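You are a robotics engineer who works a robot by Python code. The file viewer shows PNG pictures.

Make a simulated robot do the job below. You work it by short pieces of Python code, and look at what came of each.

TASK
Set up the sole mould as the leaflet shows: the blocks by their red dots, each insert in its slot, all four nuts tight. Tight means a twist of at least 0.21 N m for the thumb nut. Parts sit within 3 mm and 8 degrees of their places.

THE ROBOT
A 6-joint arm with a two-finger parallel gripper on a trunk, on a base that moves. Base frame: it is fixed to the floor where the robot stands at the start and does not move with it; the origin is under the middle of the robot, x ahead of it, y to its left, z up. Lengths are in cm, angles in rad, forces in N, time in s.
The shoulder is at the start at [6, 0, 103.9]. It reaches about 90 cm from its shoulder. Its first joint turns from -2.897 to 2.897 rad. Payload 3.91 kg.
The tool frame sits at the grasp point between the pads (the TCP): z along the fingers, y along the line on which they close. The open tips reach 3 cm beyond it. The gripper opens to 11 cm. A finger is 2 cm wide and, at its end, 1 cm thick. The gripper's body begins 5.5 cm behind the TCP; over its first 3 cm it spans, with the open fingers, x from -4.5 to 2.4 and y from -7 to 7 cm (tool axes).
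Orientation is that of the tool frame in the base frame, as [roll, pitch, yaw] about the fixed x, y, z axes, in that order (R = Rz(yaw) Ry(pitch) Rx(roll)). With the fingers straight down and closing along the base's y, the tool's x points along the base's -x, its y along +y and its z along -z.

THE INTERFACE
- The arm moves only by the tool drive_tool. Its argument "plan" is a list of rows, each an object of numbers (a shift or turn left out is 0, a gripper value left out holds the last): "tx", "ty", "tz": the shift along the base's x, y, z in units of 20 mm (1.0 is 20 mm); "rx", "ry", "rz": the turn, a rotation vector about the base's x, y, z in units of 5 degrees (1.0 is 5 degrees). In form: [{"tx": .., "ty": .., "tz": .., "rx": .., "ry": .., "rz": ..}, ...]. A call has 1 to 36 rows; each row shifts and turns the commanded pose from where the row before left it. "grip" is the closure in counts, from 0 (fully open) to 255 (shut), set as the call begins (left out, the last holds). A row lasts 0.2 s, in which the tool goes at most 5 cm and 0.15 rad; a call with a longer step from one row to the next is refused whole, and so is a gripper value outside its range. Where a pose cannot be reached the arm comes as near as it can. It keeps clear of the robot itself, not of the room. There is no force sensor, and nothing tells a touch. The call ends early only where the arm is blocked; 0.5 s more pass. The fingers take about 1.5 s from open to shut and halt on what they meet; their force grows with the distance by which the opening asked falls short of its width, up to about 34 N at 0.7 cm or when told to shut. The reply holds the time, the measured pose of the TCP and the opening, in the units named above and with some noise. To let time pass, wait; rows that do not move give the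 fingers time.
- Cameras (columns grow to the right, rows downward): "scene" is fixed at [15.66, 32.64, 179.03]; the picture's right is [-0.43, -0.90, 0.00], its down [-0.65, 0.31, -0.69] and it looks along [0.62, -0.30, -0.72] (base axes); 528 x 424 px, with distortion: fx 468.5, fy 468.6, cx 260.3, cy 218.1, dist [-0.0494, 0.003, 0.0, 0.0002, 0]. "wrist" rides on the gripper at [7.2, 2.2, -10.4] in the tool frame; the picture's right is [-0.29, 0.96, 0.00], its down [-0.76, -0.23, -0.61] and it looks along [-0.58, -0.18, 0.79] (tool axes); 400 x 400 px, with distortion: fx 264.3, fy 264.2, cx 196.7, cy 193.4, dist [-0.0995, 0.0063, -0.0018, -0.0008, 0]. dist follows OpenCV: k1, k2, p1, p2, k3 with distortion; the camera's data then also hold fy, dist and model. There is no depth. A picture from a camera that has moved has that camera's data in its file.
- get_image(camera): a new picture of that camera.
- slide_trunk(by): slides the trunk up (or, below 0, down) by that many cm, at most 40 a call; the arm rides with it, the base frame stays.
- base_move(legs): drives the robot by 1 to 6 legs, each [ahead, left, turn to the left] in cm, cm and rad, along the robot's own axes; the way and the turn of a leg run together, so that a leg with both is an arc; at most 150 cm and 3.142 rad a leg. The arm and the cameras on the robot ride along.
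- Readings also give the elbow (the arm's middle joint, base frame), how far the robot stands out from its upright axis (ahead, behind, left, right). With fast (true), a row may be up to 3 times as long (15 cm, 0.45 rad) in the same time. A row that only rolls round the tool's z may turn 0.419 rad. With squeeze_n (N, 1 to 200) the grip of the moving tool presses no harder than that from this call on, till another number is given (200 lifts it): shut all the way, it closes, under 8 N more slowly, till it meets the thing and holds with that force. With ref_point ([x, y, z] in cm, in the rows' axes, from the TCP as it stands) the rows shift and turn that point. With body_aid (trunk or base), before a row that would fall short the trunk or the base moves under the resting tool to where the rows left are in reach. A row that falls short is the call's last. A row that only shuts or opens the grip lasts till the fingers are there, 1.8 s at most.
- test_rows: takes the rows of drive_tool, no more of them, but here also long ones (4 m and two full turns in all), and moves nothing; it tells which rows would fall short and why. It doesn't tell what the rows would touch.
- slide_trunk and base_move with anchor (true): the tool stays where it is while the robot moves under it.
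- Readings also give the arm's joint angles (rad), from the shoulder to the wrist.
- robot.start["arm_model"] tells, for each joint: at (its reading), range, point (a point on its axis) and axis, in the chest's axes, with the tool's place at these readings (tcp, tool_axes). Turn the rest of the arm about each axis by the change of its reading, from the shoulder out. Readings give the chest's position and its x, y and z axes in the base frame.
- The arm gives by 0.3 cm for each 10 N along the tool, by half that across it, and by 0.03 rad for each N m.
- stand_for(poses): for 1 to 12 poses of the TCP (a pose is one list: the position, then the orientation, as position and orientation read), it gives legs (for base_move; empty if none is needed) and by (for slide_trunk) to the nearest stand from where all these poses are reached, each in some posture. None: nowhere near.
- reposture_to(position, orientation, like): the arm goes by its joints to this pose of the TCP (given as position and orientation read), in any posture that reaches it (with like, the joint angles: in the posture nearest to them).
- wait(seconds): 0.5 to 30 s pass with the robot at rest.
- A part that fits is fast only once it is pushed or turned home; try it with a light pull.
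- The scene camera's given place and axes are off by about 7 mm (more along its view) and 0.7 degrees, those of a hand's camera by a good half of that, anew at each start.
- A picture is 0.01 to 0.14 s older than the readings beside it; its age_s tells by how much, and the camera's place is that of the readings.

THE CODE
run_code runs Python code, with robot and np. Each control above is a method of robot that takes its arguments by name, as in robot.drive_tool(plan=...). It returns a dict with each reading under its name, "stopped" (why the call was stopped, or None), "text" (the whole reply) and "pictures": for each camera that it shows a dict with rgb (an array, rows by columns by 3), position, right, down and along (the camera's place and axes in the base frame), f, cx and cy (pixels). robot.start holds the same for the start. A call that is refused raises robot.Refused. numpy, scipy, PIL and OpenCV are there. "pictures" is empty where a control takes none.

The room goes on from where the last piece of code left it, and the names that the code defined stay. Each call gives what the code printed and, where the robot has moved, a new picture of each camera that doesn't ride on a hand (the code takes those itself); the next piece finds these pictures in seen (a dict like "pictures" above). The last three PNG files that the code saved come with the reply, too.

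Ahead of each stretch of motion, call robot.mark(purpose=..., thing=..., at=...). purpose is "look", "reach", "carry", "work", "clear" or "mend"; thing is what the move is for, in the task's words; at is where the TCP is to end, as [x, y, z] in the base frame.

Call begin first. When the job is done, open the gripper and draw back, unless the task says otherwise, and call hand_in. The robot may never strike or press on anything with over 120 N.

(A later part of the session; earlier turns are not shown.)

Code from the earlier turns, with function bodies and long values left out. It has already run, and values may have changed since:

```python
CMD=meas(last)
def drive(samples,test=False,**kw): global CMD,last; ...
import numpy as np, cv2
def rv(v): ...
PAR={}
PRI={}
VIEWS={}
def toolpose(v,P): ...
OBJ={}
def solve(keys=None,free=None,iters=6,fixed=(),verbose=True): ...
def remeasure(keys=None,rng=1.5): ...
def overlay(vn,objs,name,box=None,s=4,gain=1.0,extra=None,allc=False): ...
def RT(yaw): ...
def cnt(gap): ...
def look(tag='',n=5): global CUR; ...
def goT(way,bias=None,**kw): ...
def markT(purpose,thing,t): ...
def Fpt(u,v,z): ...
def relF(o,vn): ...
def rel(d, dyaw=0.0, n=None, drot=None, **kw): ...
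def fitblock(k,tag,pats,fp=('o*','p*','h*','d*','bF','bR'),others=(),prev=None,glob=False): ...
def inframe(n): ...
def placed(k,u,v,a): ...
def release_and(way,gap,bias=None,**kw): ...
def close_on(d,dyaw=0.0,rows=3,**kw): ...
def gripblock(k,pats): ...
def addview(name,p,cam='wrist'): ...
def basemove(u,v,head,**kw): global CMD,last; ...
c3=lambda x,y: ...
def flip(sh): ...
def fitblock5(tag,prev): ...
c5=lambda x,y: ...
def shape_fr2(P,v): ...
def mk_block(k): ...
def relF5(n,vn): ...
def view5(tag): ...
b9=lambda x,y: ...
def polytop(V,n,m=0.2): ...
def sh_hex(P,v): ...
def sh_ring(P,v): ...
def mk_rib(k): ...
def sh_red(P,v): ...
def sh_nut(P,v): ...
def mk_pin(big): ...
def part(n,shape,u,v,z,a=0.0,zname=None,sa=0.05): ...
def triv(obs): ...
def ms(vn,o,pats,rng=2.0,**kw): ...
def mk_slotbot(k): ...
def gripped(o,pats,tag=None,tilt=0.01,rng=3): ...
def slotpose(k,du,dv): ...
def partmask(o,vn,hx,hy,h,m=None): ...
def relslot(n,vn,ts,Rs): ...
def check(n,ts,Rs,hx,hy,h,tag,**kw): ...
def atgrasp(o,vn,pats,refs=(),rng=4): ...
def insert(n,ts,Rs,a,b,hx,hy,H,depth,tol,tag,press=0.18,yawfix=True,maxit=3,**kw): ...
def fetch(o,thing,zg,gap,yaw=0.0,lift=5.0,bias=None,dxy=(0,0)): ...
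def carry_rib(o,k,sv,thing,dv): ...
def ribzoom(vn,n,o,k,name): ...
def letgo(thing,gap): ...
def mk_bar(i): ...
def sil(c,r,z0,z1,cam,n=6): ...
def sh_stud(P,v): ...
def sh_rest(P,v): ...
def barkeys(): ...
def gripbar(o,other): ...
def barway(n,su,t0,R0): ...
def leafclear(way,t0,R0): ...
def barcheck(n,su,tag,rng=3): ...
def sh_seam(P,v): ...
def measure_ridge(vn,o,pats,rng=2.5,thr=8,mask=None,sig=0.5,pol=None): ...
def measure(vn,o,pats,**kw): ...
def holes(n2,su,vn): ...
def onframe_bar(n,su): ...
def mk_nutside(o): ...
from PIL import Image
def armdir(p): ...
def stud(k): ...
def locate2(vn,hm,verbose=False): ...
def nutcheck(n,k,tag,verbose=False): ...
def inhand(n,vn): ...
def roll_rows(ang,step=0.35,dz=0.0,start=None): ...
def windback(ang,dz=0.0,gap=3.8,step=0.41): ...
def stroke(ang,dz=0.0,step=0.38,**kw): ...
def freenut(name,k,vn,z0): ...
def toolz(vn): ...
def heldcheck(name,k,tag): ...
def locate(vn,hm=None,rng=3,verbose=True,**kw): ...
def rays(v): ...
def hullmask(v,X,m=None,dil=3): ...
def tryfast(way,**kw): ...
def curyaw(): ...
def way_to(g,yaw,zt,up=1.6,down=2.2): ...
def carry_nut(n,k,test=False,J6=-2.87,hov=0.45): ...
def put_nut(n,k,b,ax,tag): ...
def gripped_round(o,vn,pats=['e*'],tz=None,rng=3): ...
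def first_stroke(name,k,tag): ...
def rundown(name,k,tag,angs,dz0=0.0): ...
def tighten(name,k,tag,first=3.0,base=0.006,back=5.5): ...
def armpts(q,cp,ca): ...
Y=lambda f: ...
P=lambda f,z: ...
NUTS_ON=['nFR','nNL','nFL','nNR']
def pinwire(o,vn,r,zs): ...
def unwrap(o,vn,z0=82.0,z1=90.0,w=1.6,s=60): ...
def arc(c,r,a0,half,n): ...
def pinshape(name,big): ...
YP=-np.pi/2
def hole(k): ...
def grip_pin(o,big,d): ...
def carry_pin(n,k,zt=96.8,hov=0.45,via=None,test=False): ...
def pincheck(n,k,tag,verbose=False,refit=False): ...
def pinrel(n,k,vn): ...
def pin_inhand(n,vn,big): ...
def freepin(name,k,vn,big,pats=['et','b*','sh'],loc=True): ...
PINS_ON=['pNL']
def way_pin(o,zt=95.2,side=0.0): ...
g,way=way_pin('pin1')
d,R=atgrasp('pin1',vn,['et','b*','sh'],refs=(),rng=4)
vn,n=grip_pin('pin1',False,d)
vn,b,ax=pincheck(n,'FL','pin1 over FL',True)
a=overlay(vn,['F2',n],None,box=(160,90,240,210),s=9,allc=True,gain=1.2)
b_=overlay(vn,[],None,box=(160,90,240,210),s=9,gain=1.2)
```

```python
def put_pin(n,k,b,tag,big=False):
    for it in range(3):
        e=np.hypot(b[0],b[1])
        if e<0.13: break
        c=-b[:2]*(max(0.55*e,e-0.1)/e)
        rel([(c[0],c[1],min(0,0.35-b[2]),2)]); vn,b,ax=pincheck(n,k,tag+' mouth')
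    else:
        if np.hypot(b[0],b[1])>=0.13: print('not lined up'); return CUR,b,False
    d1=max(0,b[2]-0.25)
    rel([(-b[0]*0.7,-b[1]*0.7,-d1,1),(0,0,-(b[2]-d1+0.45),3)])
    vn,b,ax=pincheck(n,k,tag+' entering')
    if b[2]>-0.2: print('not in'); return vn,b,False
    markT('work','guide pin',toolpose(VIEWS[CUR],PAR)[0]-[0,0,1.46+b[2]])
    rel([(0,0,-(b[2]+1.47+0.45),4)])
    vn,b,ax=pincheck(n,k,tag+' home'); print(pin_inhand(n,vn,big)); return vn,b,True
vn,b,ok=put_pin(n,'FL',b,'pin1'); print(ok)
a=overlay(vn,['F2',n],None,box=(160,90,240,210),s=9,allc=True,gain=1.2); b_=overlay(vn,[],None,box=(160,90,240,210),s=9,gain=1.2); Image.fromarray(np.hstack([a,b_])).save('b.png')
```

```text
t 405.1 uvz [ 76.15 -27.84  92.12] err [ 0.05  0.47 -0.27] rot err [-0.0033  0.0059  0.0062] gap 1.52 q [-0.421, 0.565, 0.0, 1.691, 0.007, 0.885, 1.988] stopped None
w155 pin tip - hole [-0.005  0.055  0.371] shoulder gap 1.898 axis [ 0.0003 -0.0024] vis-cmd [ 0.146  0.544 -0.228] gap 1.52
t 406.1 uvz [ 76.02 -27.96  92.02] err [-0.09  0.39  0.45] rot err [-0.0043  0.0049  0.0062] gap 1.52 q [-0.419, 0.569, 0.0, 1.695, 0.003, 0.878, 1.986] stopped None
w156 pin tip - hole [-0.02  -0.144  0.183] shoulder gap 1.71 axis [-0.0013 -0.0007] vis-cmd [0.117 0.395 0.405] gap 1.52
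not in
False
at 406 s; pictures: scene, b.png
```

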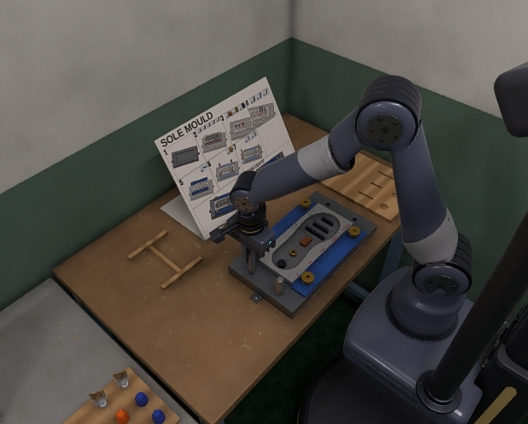

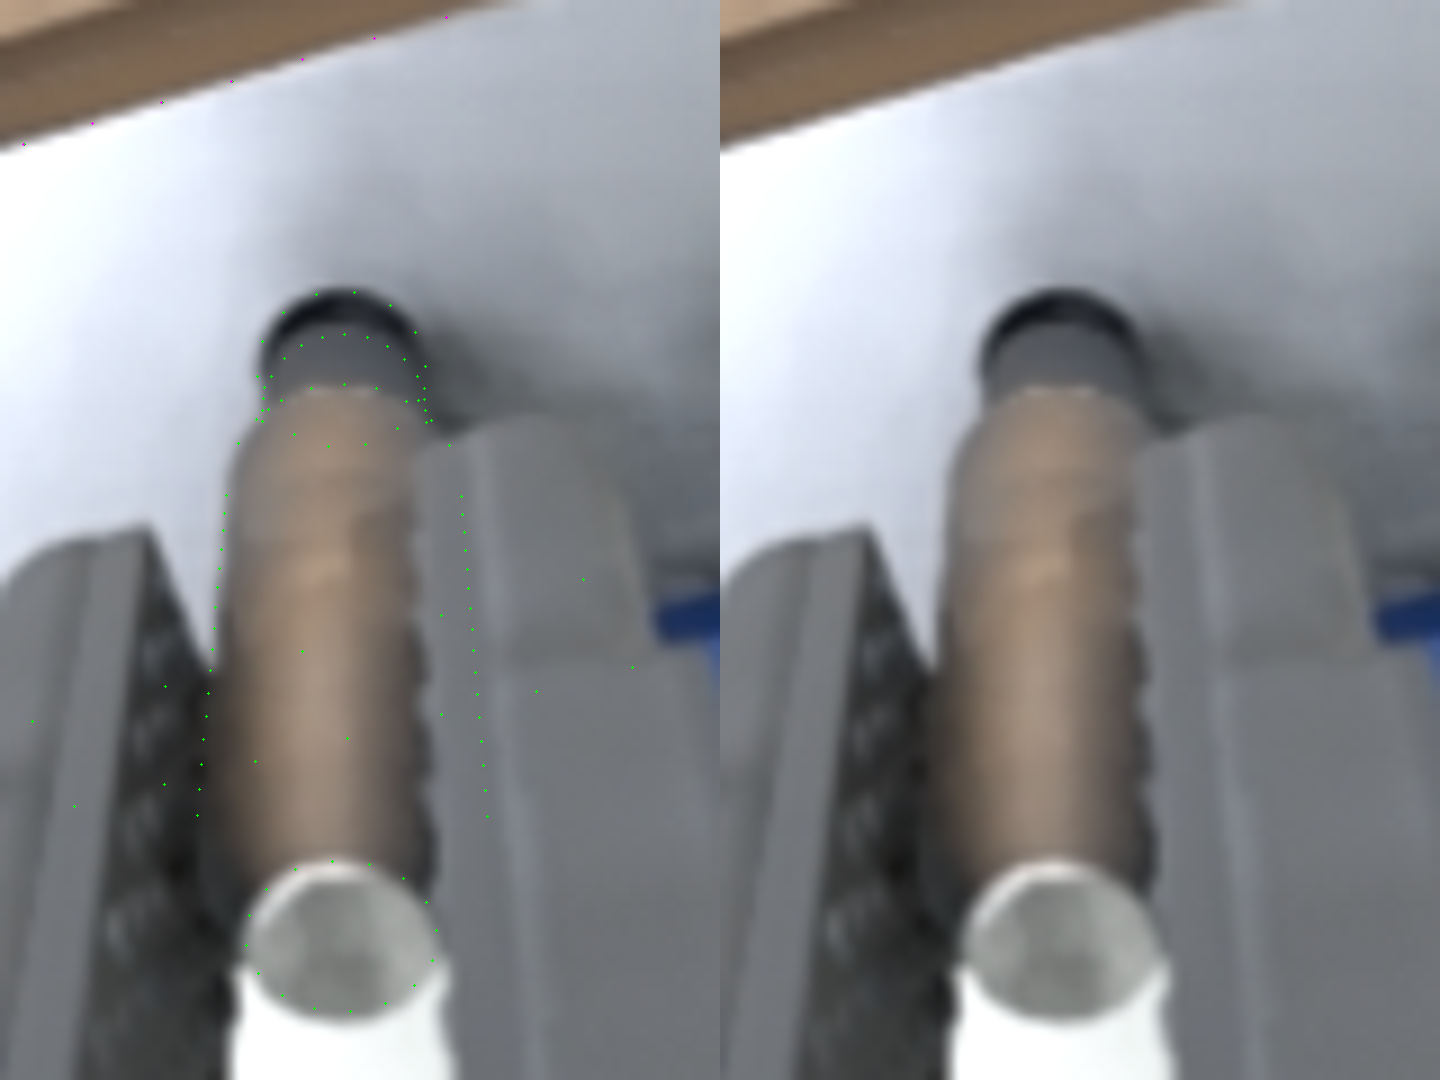

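```python
PAR['pL']=6.75; PAR['pLc']=0.12
markT('mend','guide pin',toolpose(VIEWS[CUR],PAR)[0]+[0,0.14,-0.3])
rel([(0,0,0.42,1),(0.02,0.16,0,2),(0,0,-0.15,1)])
vn,b,ax=pincheck(n,'FL','pin1 slid'); print(pin_inhand(n,vn,False))
a=overlay(vn,['F2',n],None,box=(160,90,240,210),s=9,allc=True,gain=1.2); b_=overlay(vn,[],None,box=(160,90,240,210),s=9,gain=1.2); Image.fromarray(np.hstack([a,b_])).save('b.png')
```

```text
t 407.2 uvz [ 76.02 -27.93  91.9 ] err [-0.1   0.26  0.06] rot err [-0.0073  0.0069  0.0062] gap 1.52 q [-0.421, 0.569, 0.0, 1.693, 0.002, 0.881, 1.99] stopped None
w157 pin tip - hole [-0.105 -0.112  0.018] shoulder gap 1.696 axis [0.0019 0.0024] vis-cmd [0.034 0.288 0.119] gap 1.52
(array([-0.223,  0.028,  0.057]), array([ 0.0009, -0.0014,  0.    ]))
at 407 s; pictures: scene, b.png
```

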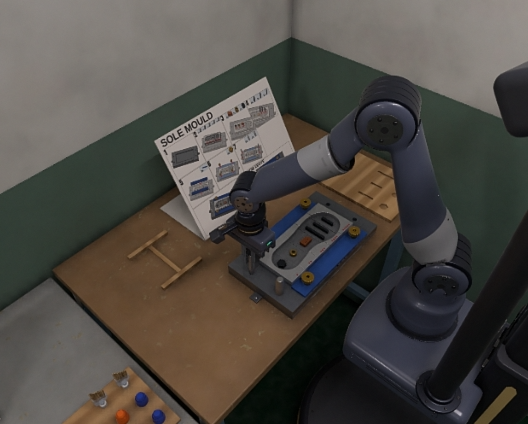

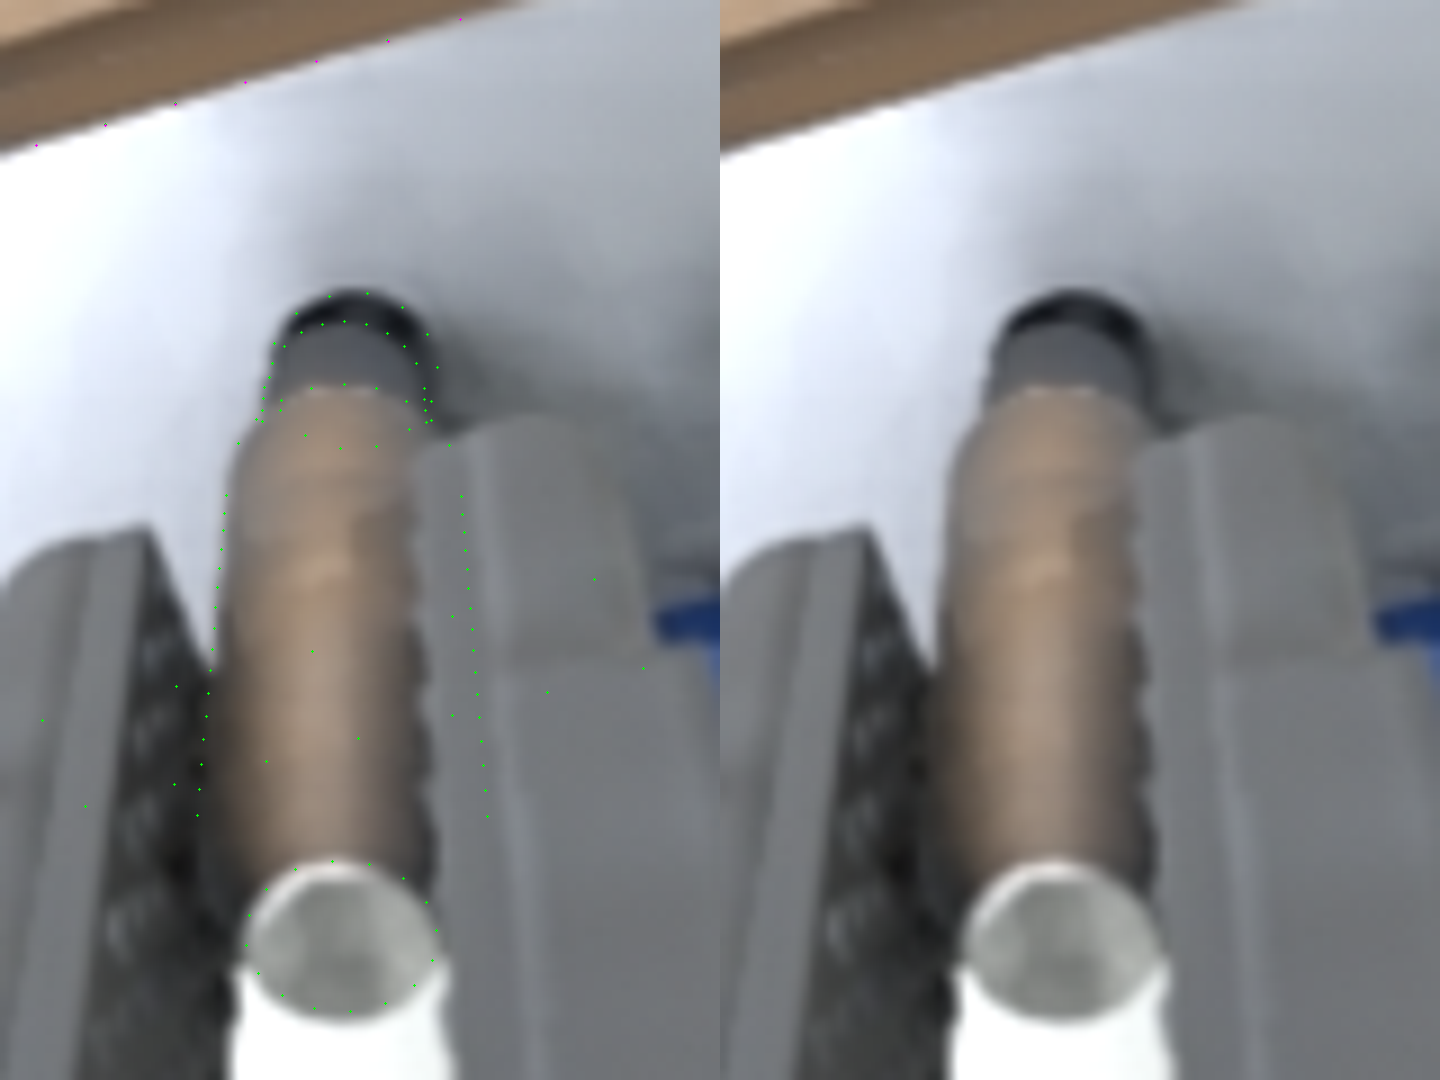

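```python
rel([(0.03,0.02,0.5,2)])
vn,b,ax=pincheck(n,'FL','pin1 lifted')
a=overlay(vn,['F2',n],None,box=(160,90,240,210),s=9,allc=True,gain=1.2); b_=overlay(vn,[],None,box=(160,90,240,210),s=9,gain=1.2); Image.fromarray(np.hstack([a,b_])).save('b.png')
```

```text
t 407.9 uvz [ 76.1  -27.72  92.07] err [-0.06  0.45 -0.27] rot err [-0.0033  0.0059  0.0052] gap 1.52 q [-0.421, 0.564, 0.0, 1.693, 0.007, 0.887, 1.988] stopped None
w158 pin tip - hole [-0.065  0.029  0.228] shoulder gap 1.905 axis [ 0.001  -0.0007] vis-cmd [ 0.037  0.388 -0.17 ] gap 1.52
at 408 s; pictures: scene, b.png
```

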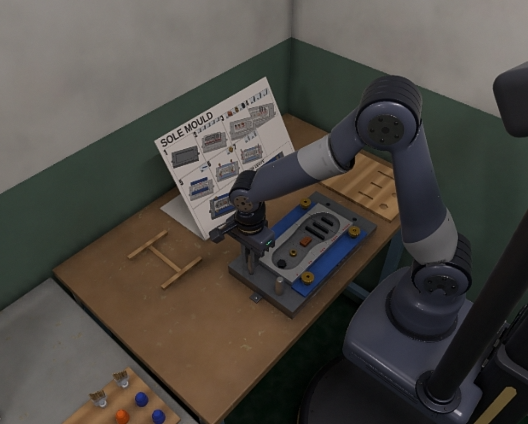

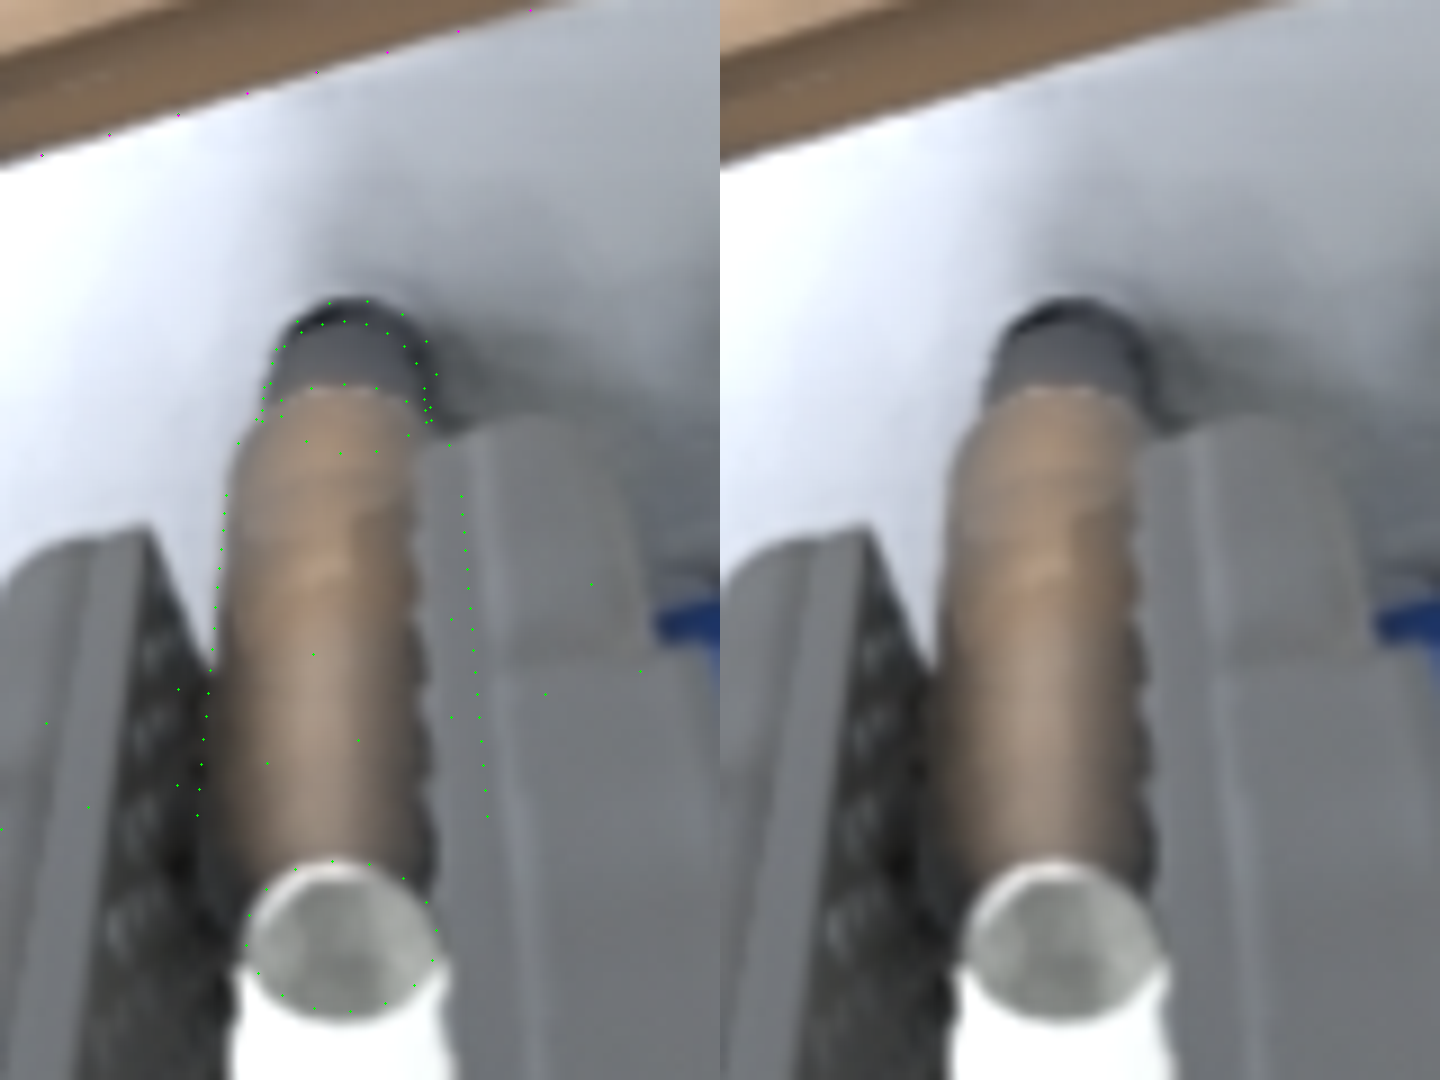

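```python
def enter(n,k,b,tag,big=False,gain=0.8):
    rel([(-b[0]*gain,-b[1]*gain,-max(0,b[2]-0.2),1),(0,0,-(min(b[2],0.2)+0.4),3)])
    vn,b,ax=pincheck(n,k,tag+' entering')
    if b[2]>-0.15: print('not in'); return vn,b,False
    markT('work','guide pin',toolpose(VIEWS[CUR],PAR)[0]-[0,0,1.6+b[2]])
    rel([(0,0,-(b[2]+1.62+0.4),4)])
    vn,b,ax=pincheck(n,k,tag+' home'); print(pin_inhand(n,vn,big)); return vn,b,True
vn,b,ok=enter(n,'FL',b*[1,0.3,1],'pin1'); print(ok)
a=overlay(vn,['F2',n],None,box=(160,90,240,210),s=9,allc=True,gain=1.2); b_=overlay(vn,[],None,box=(160,90,240,210),s=9,gain=1.2); Image.fromarray(np.hstack([a,b_])).save('b.png')
```

```text
t 409.2 uvz [ 76.28 -27.77  91.6 ] err [ 0.07  0.41 -0.11] rot err [-0.0033  0.0049  0.0052] gap 1.52 q [-0.421, 0.578, 0.0, 1.695, 0.007, 0.869, 1.988] stopped None
w159 pin tip - hole [ 0.014  0.042 -0.386] shoulder gap 1.291 axis [-0.0001 -0.0015] vis-cmd [ 0.057  0.402 -0.156] gap 1.52
t 410.2 uvz [ 76.1  -27.83  90.39] err [-0.11  0.35  0.32] rot err [-0.0033  0.0049  0.0052] gap 1.52 q [-0.421, 0.604, 0.0, 1.702, 0.005, 0.836, 1.988] stopped None
w160 pin tip - hole [ 0.027  0.029 -1.545] shoulder gap 0.133 axis [-0.0008 -0.0019] vis-cmd [0.065 0.387 0.319] gap 1.52
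(array([-0.228,  0.019,  0.065]), array([-0.0006, -0.0039, -0.    ]))
True
at 410 s; pictures: scene, b.png
```

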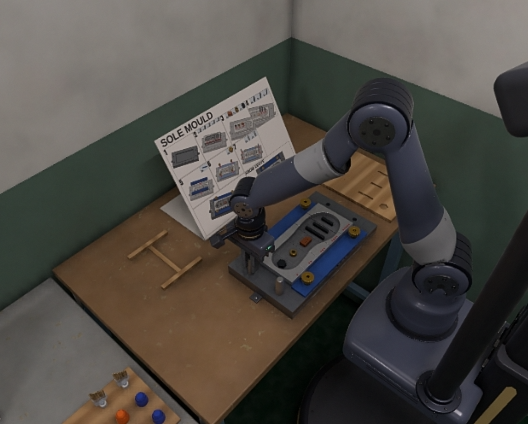

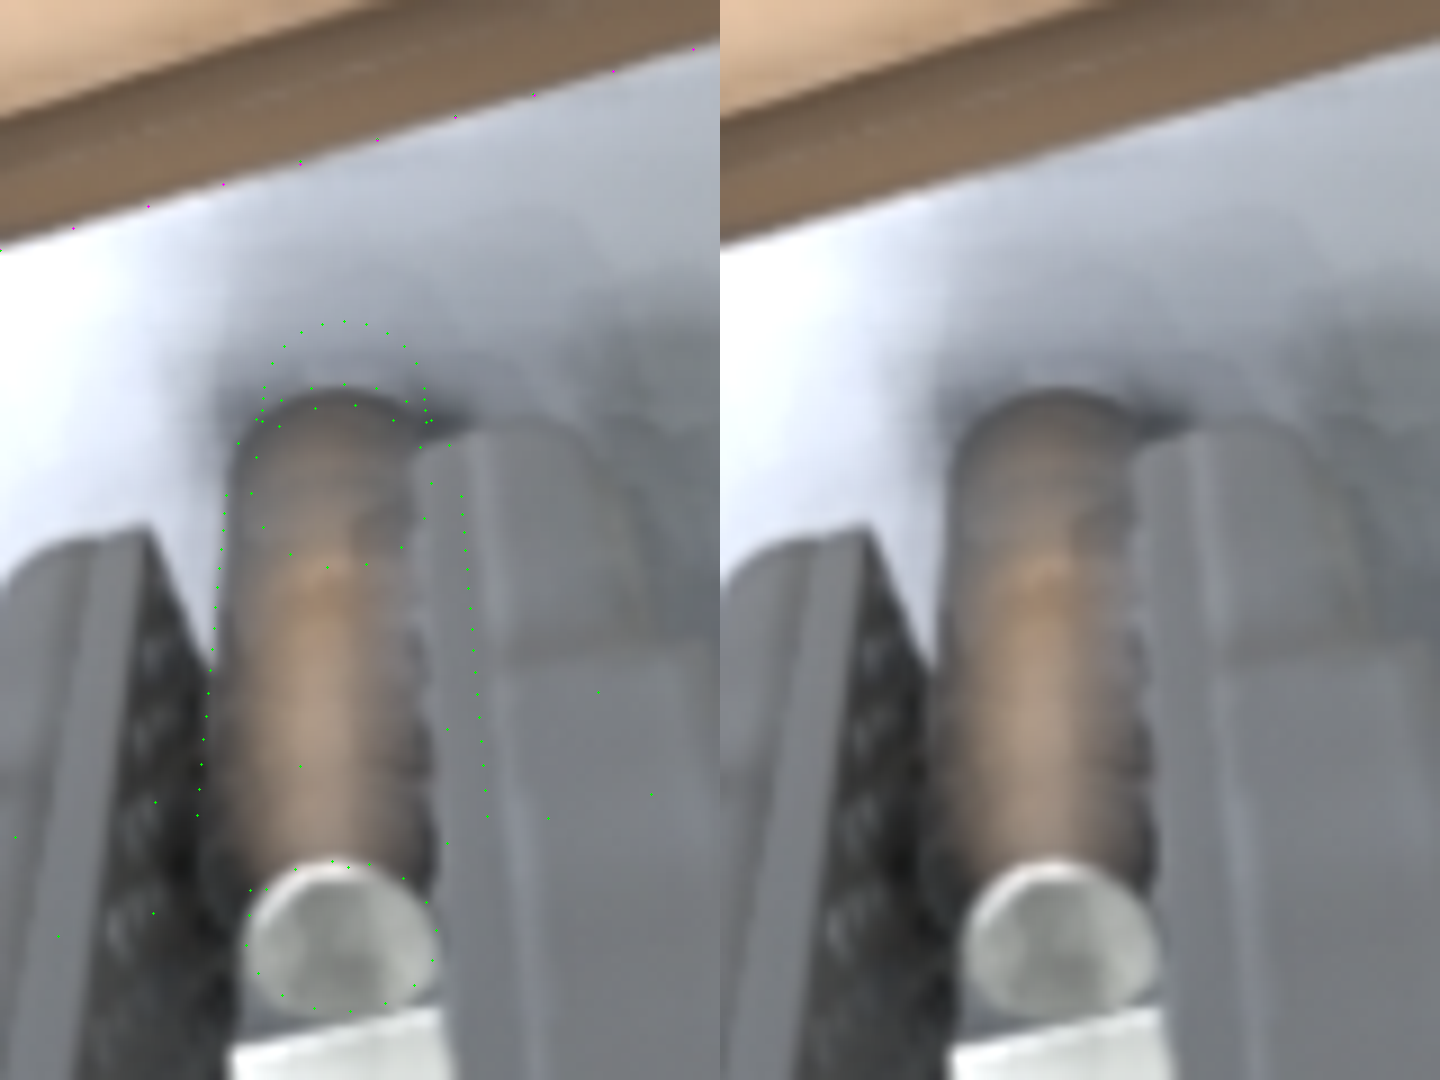

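```python
def release_pin(name,k):
    markT('clear','guide pin',toolpose(VIEWS[CUR],PAR)[0]+[0,0,5]); drive([(CMD[0]+[0,0,0.3],CMD[1])]*2,grip=cnt(3.2))
    vn=look(name+' released'); freepin(name,k,vn,False); PINS_ON.append(name); return vn
vn=release_pin('pFL','FL'); freepin('pNL','NL',vn,True,loc=False)
BIAS=[np.array([0.0,0.28,-0.15]),rv(np.array([-0.004,0.004,0.005]))]
g,way=way_pin('pin2'); goT(way,test=True)
markT('reach','guide pin',g); goT(way,vmax=4.2)
vn=look('pin2 at grasp'); d,R=atgrasp('pin2',vn,['et','b*','sh'],refs=(),rng=4)
overlay(vn,['pin2'],'a.png',s=3)
```

```text
t 410.8 uvz [ 76.22 -27.71  90.29] err [ 0.01  0.47 -0.08] rot err [-0.0053  0.0049  0.0052] gap 3.19 q [-0.422, 0.606, 0.0, 1.703, 0.003, 0.833, 1.99] stopped None
w161/pFL n56 med0.13
w161 pFL top - hole [0.019 0.008 5.183] shoulder gap 0.11
w161/pNL n55 med0.24
w161 pNL top - hole [-5.000e-03 -2.100e-02  5.168e+00] shoulder gap 0.095
16 every row is in reach
t 415.2 uvz [ 87.14 -81.15  89.3 ] err [ 0.01  0.52 -0.28] rot err [-0.001   0.0056  0.0052] gap 3.19 q [0.648, 1.051, 0.0, 0.881, 0.002, 1.211, 0.923] stopped None
w162/pin2 n49 med0.14
tool-part [0.021 0.159 0.091] yaw -1.5692 part yaw 0.0 vis-cmd [ 0.021  0.439 -0.309]
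at 415 s; pictures: scene, a.png
```

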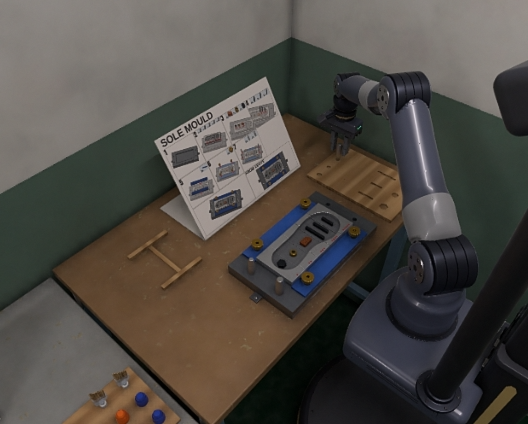

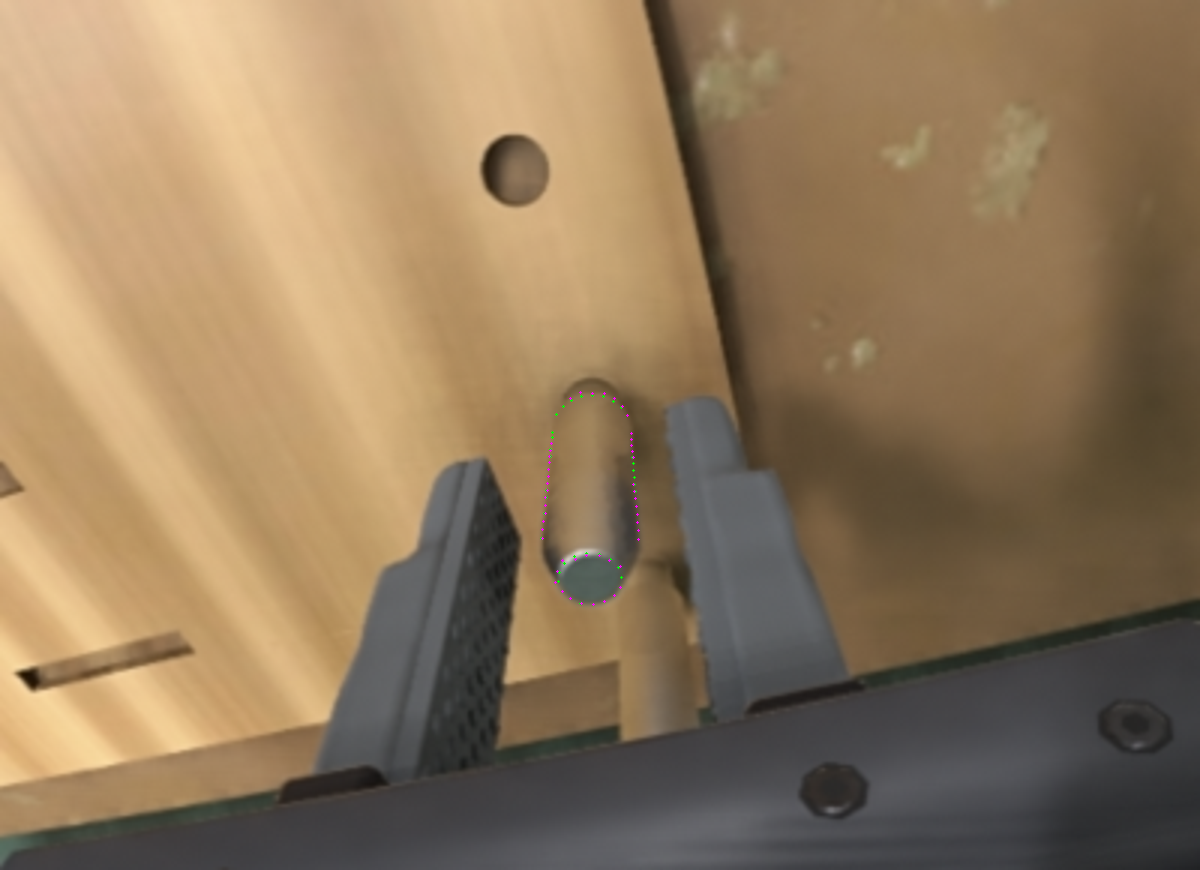

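```python
vn,n=grip_pin('pin2',False,d)
BIAS=[np.array([0.06,0.52,-0.28]),rv(np.array([-0.003,0.005,0.005]))]
carry_pin(n,'NR',zt=95.3,hov=0.45,test=True)
carry_pin(n,'NR',zt=95.3,hov=0.45)
vn,b,ax=pincheck(n,'NR','pin2 over NR',True); print(pin_inhand(n,vn,False))
overlay(vn,['F2',n],'a.png',s=3)
a=overlay(vn,['F2',n],None,box=(160,90,240,210),s=9,allc=True,gain=1.2); b_=overlay(vn,[],None,box=(160,90,240,210),s=9,gain=1.2); Image.fromarray(np.hstack([a,b_])).save('b.png')
```

```text
t 416.0 uvz [ 87.11 -81.17  89.33] err [-0.03  0.5  -0.25] rot err [-0.001   0.0056  0.0052] gap 1.5 q [0.648, 1.051, 0.0, 0.883, 0.002, 1.211, 0.923] stopped None
w163/Hpin2w163 n16 med0.11
Hpin2w163 in hand [-0.097  0.006  0.076] [ 0.0021  0.0073 -0.    ]
11 every row is in reach
t 419.2 uvz [ 67.13 -60.44  92.41] err [-0.01  0.5  -0.25] rot err [-0.0047  0.0065  0.0062] gap 1.5 q [0.497, 0.377, 0.0, 1.976, -0.014, 0.787, 1.082] stopped None
w164/F2 n43 med0.05  w164/Q5 n42 med0.28  w164/rib3P n4 med0.74
w164 pin tip - hole [-0.023 -0.078  0.643] shoulder gap 2.32 axis [0.001  0.0025] vis-cmd [ 0.044  0.459 -0.087] gap 1.5
(array([-0.092,  0.02 ,  0.029]), array([ 0.002 ,  0.0124, -0.    ]))
at 419 s; pictures: scene, a.png, b.png
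```

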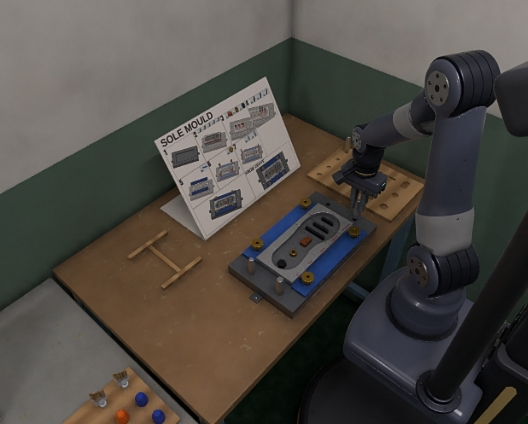

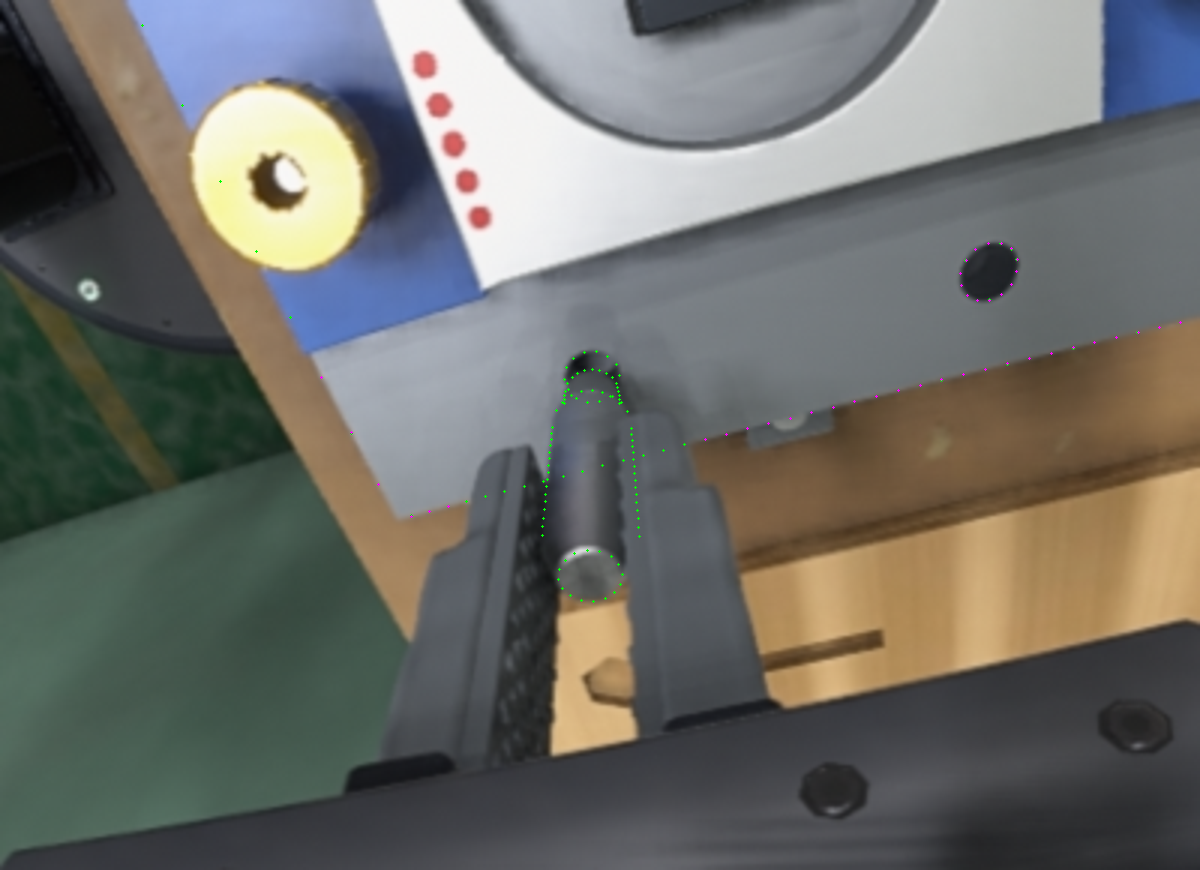

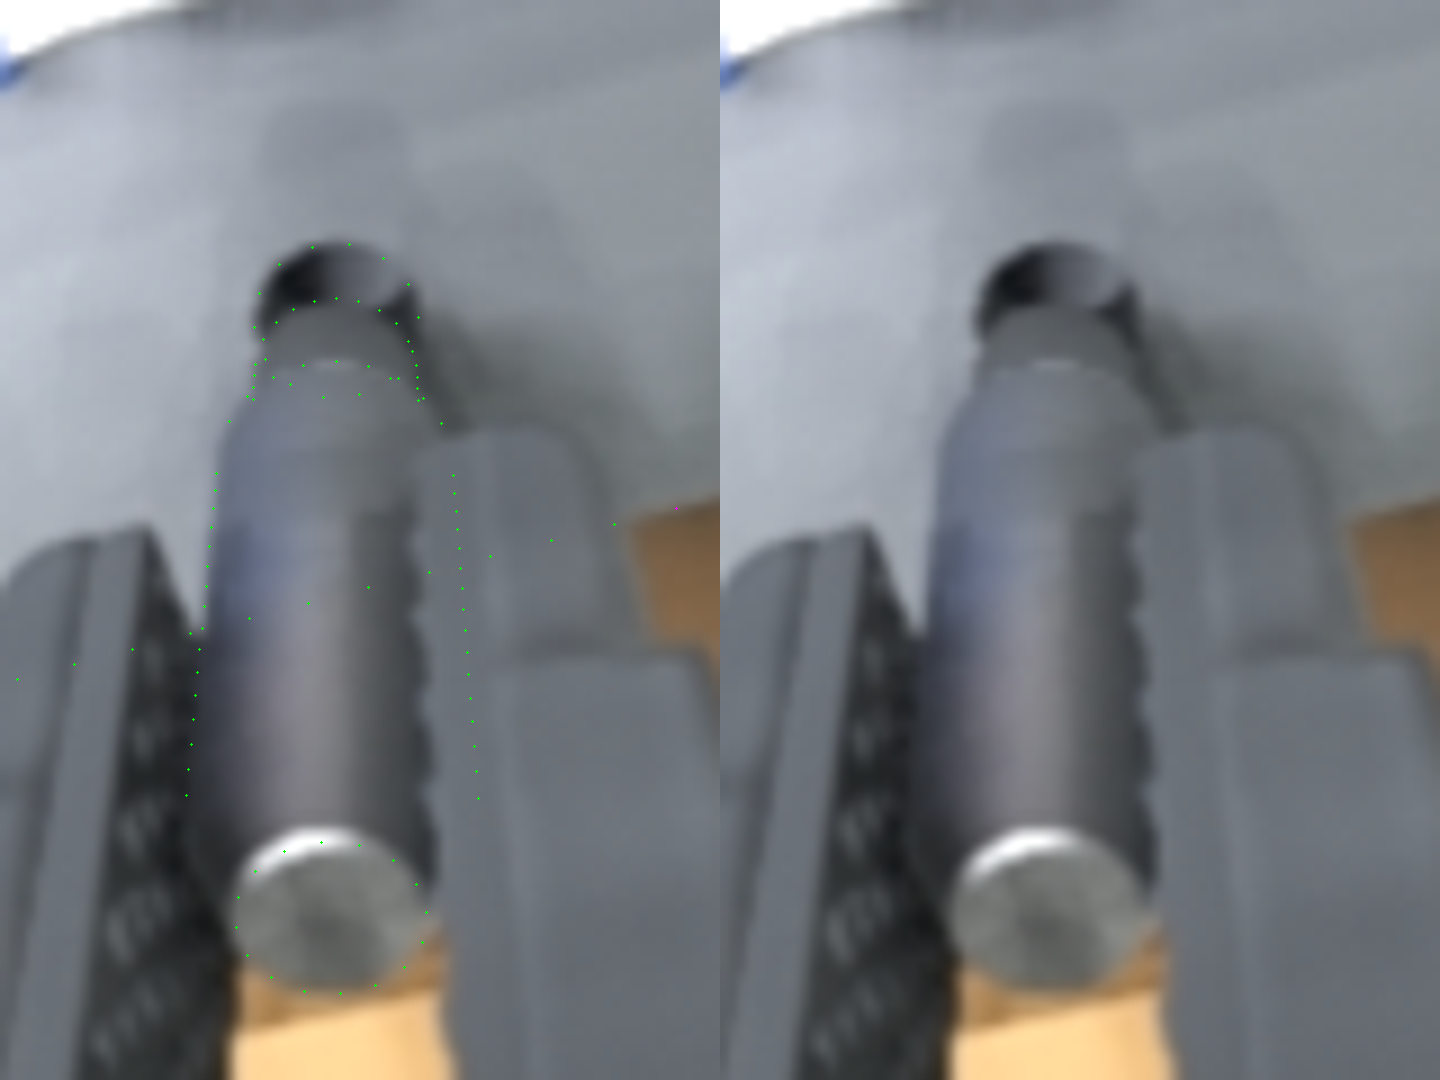

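```python
def put_pin(n,k,b,tag):
    C0=np.array([0.01,0.02,0]); b=b-C0
    for it in range(4):
        e=np.hypot(b[0],b[1])
        if e<0.075 and b[2]<0.35: break
        if it==3: print('not lined up'); return CUR,b,False
        c=-b[:2]*(max(0.65*e,e-0.08)/e)
        rel([(c[0],c[1],min(0,0.2-b[2]),2)]); vn,b,ax=pincheck(n,k,tag+' mouth'); b=b-C0
    return enter(n,k,b,tag,gain=0.5)
vn,b,ok=put_pin(n,'NR',b,'pin2'); print(ok)
a=overlay(vn,['F2',n],None,box=(160,90,240,210),s=9,allc=True,gain=1.2); b_=overlay(vn,[],None,box=(160,90,240,210),s=9,gain=1.2); Image.fromarray(np.hstack([a,b_])).save('b.png')
```

```text
t 420.0 uvz [ 67.03 -60.55  92.01] err [-0.13  0.33 -0.21] rot err [-0.0047  0.0065  0.0062] gap 1.5 q [0.499, 0.391, 0.0, 1.979, -0.014, 0.77, 1.08] stopped None
w165 pin tip - hole [-0.007 -0.138  0.129] shoulder gap 1.806 axis [0.0007 0.0022] vis-cmd [ 0.036  0.334 -0.158] gap 1.5
t 420.5 uvz [ 67.24 -60.39  91.9 ] err [ 0.07  0.39 -0.32] rot err [-0.0067  0.0065  0.0082] gap 1.5 q [0.496, 0.394, 0.0, 1.977, -0.014, 0.768, 1.086] stopped None
w166 pin tip - hole [ 0.089 -0.063  0.06 ] shoulder gap 1.738 axis [0.0014 0.0038] vis-cmd [ 0.126  0.317 -0.227] gap 1.5
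t 421.4 uvz [ 67.06 -60.23  92.1 ] err [-0.06  0.5  -0.12] rot err [-0.0067  0.0065  0.0082] gap 1.5 q [0.496, 0.387, 0.0, 1.983, -0.014, 0.77, 1.086] stopped None
w167 pin tip - hole [-0.037  0.041  0.17 ] shoulder gap 1.848 axis [0.0011 0.0037] vis-cmd [ 0.049  0.366 -0.117] gap 1.5
t 422.4 uvz [ 67.13 -60.36  91.57] err [-0.01  0.38 -0.08] rot err [-0.0017  0.0045  0.0062] gap 1.5 q [0.499, 0.407, 0.0, 1.984, -0.009, 0.75, 1.079] stopped None
w168 pin tip - hole [ 0.012  0.003 -0.462] shoulder gap 1.215 axis [-0.0004 -0.0011] vis-cmd [ 0.065  0.306 -0.178] gap 1.5
t 423.5 uvz [ 67.09 -60.36  90.45] err [-0.05  0.38  0.36] rot err [-0.0057  0.0075  0.0082] gap 1.5 q [0.496, 0.438, 0.0, 1.991, -0.014, 0.712, 1.086] stopped None
w169 pin tip - hole [ 0.016 -0.01  -1.567] shoulder gap 0.111 axis [0.0015 0.0037] vis-cmd [0.082 0.326 0.275] gap 1.5
(array([-0.101,  0.002,  0.07 ]), array([0.0002, 0.0073, 0.    ]))
True
at 423 s; pictures: scene, b.png
```

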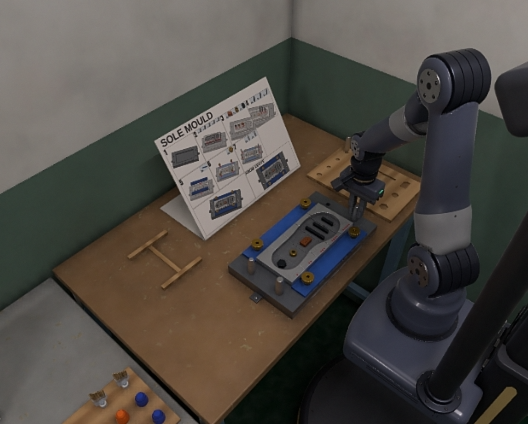

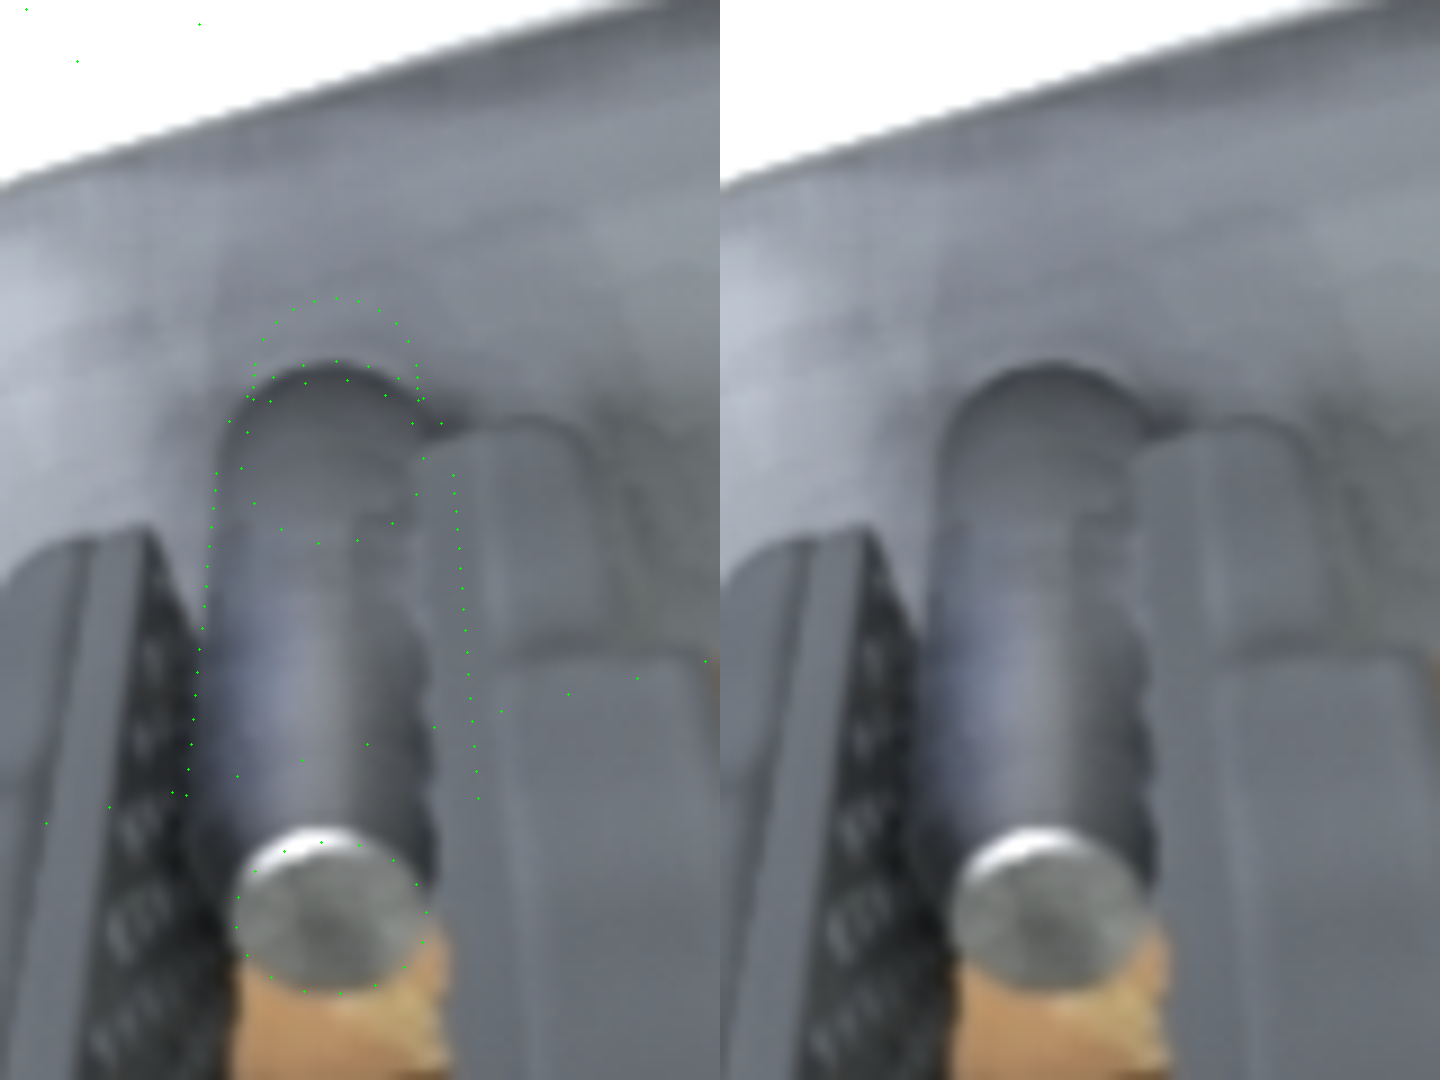

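```python
vn=release_pin('pNR','NR')
BIAS=[np.array([0.02,0.42,-0.28]),rv(np.array([-0.003,0.005,0.005]))]
g,way=way_pin('pin3'); goT(way,test=True)
markT('reach','guide pin',g); goT(way,vmax=4.0)
vn=look('pin3 at grasp'); d,R=atgrasp('pin3',vn,['et','b*','sh'],refs=(),rng=4)
overlay(vn,['pin3'],'a.png',s=3)
```

```text
t 424.0 uvz [ 67.16 -60.3   90.09] err [ 0.02  0.44 -0.3 ] rot err [-0.0057  0.0085  0.0082] gap 3.21 q [0.494, 0.443, 0.0, 1.993, -0.016, 0.707, 1.087] stopped None
w170/pNR n55 med0.23
w170 pNR top - hole [ 1.100e-02 -5.000e-03  5.236e+00] shoulder gap 0.163
11 every row is in reach
t 427.5 uvz [ 87.04 -86.55  89.37] err [-0.05  0.24 -0.34] rot err [0.     0.0086 0.0062] gap 3.21 q [0.712, 1.154, 0.0, 0.674, 0.0, 1.318, 0.857] stopped None
w171/pin3 n48 med0.16
tool-part [ 0.06  -0.171  0.115] yaw -1.5683 part yaw 0.0 vis-cmd [ 0.08   0.249 -0.415]
at 428 s; pictures: scene, a.png
```

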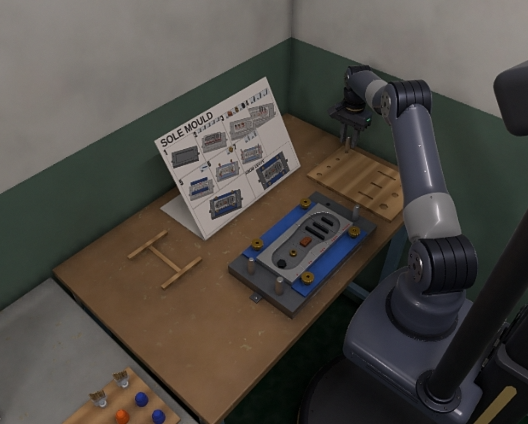

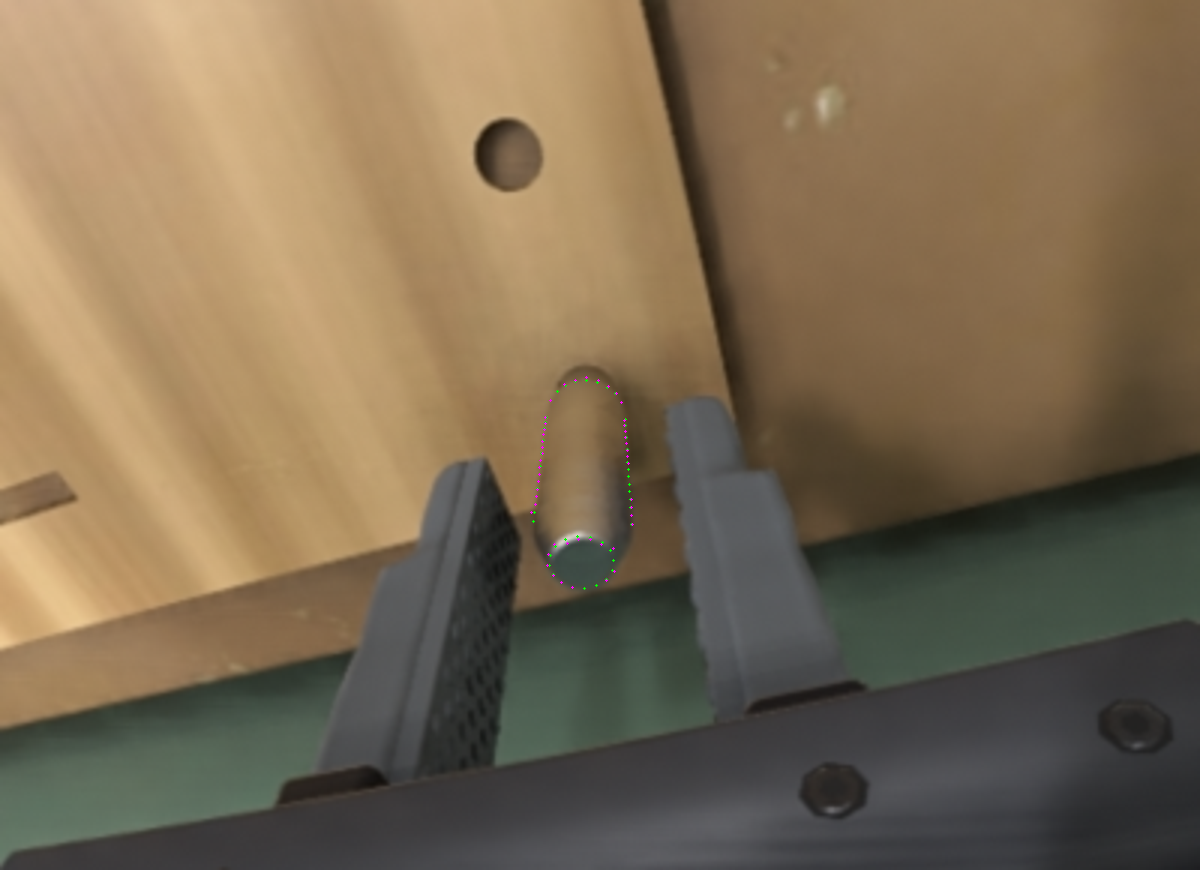

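```python
vn,n=grip_pin('pin3',False,d)
BIAS=[np.array([0.06,0.35,-0.18]),rv(np.array([-0.003,0.005,0.005]))]
carry_pin(n,'FR',zt=95.3,hov=0.4,test=True)
carry_pin(n,'FR',zt=95.3,hov=0.4)
vn,b,ax=pincheck(n,'FR','pin3 over FR',True); print(pin_inhand(n,vn,False))
freepin('pNR','NR',vn,False,loc=False)
overlay(vn,['F2',n,'pNR'],'a.png',s=3)
a=overlay(vn,['F2',n],None,box=(160,90,240,210),s=9,allc=True,gain=1.2); b_=overlay(vn,[],None,box=(160,90,240,210),s=9,gain=1.2); Image.fromarray(np.hstack([a,b_])).save('b.png')
```

```text
t 428.3 uvz [ 87.05 -86.53  89.38] err [-0.04  0.26 -0.33] rot err [0.     0.0086 0.0062] gap 1.51 q [0.712, 1.155, 0.0, 0.672, 0.0, 1.319, 0.857] stopped None
w172/Hpin3w172 n18 med0.20
Hpin3w172 in hand [ 0.147 -0.031  0.118] [ 0.003   0.0032 -0.    ]
11 every row is in reach
t 431.5 uvz [ 76.09 -60.9   92.45] err [-0.09  0.14 -0.1 ] rot err [-0.0008  0.0046  0.0072] gap 1.51 q [0.407, 0.552, 0.0, 1.7, -0.002, 0.892, 1.164] stopped None
w173/F2 n23 med0.09  w173/Q5 n27 med0.36  w173/rib2P n1 med1.23  w173/rib3P n34 med0.74  w173/SE n8 med0.58
w173 pin tip - hole [-0.037 -0.296  0.513] shoulder gap 2.19 axis [-0.0003 -0.0067] vis-cmd [ 0.021  0.008 -0.068] gap 1.51
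(array([ 0.143, -0.019,  0.099]), array([ 0.0051,  0.0074, -0.    ]))
w173/pNR n55 med0.22
w173 pNR top - hole [ 0.037 -0.038  5.211] shoulder gap 0.139
at 432 s; pictures: scene, a.png, b.png
```

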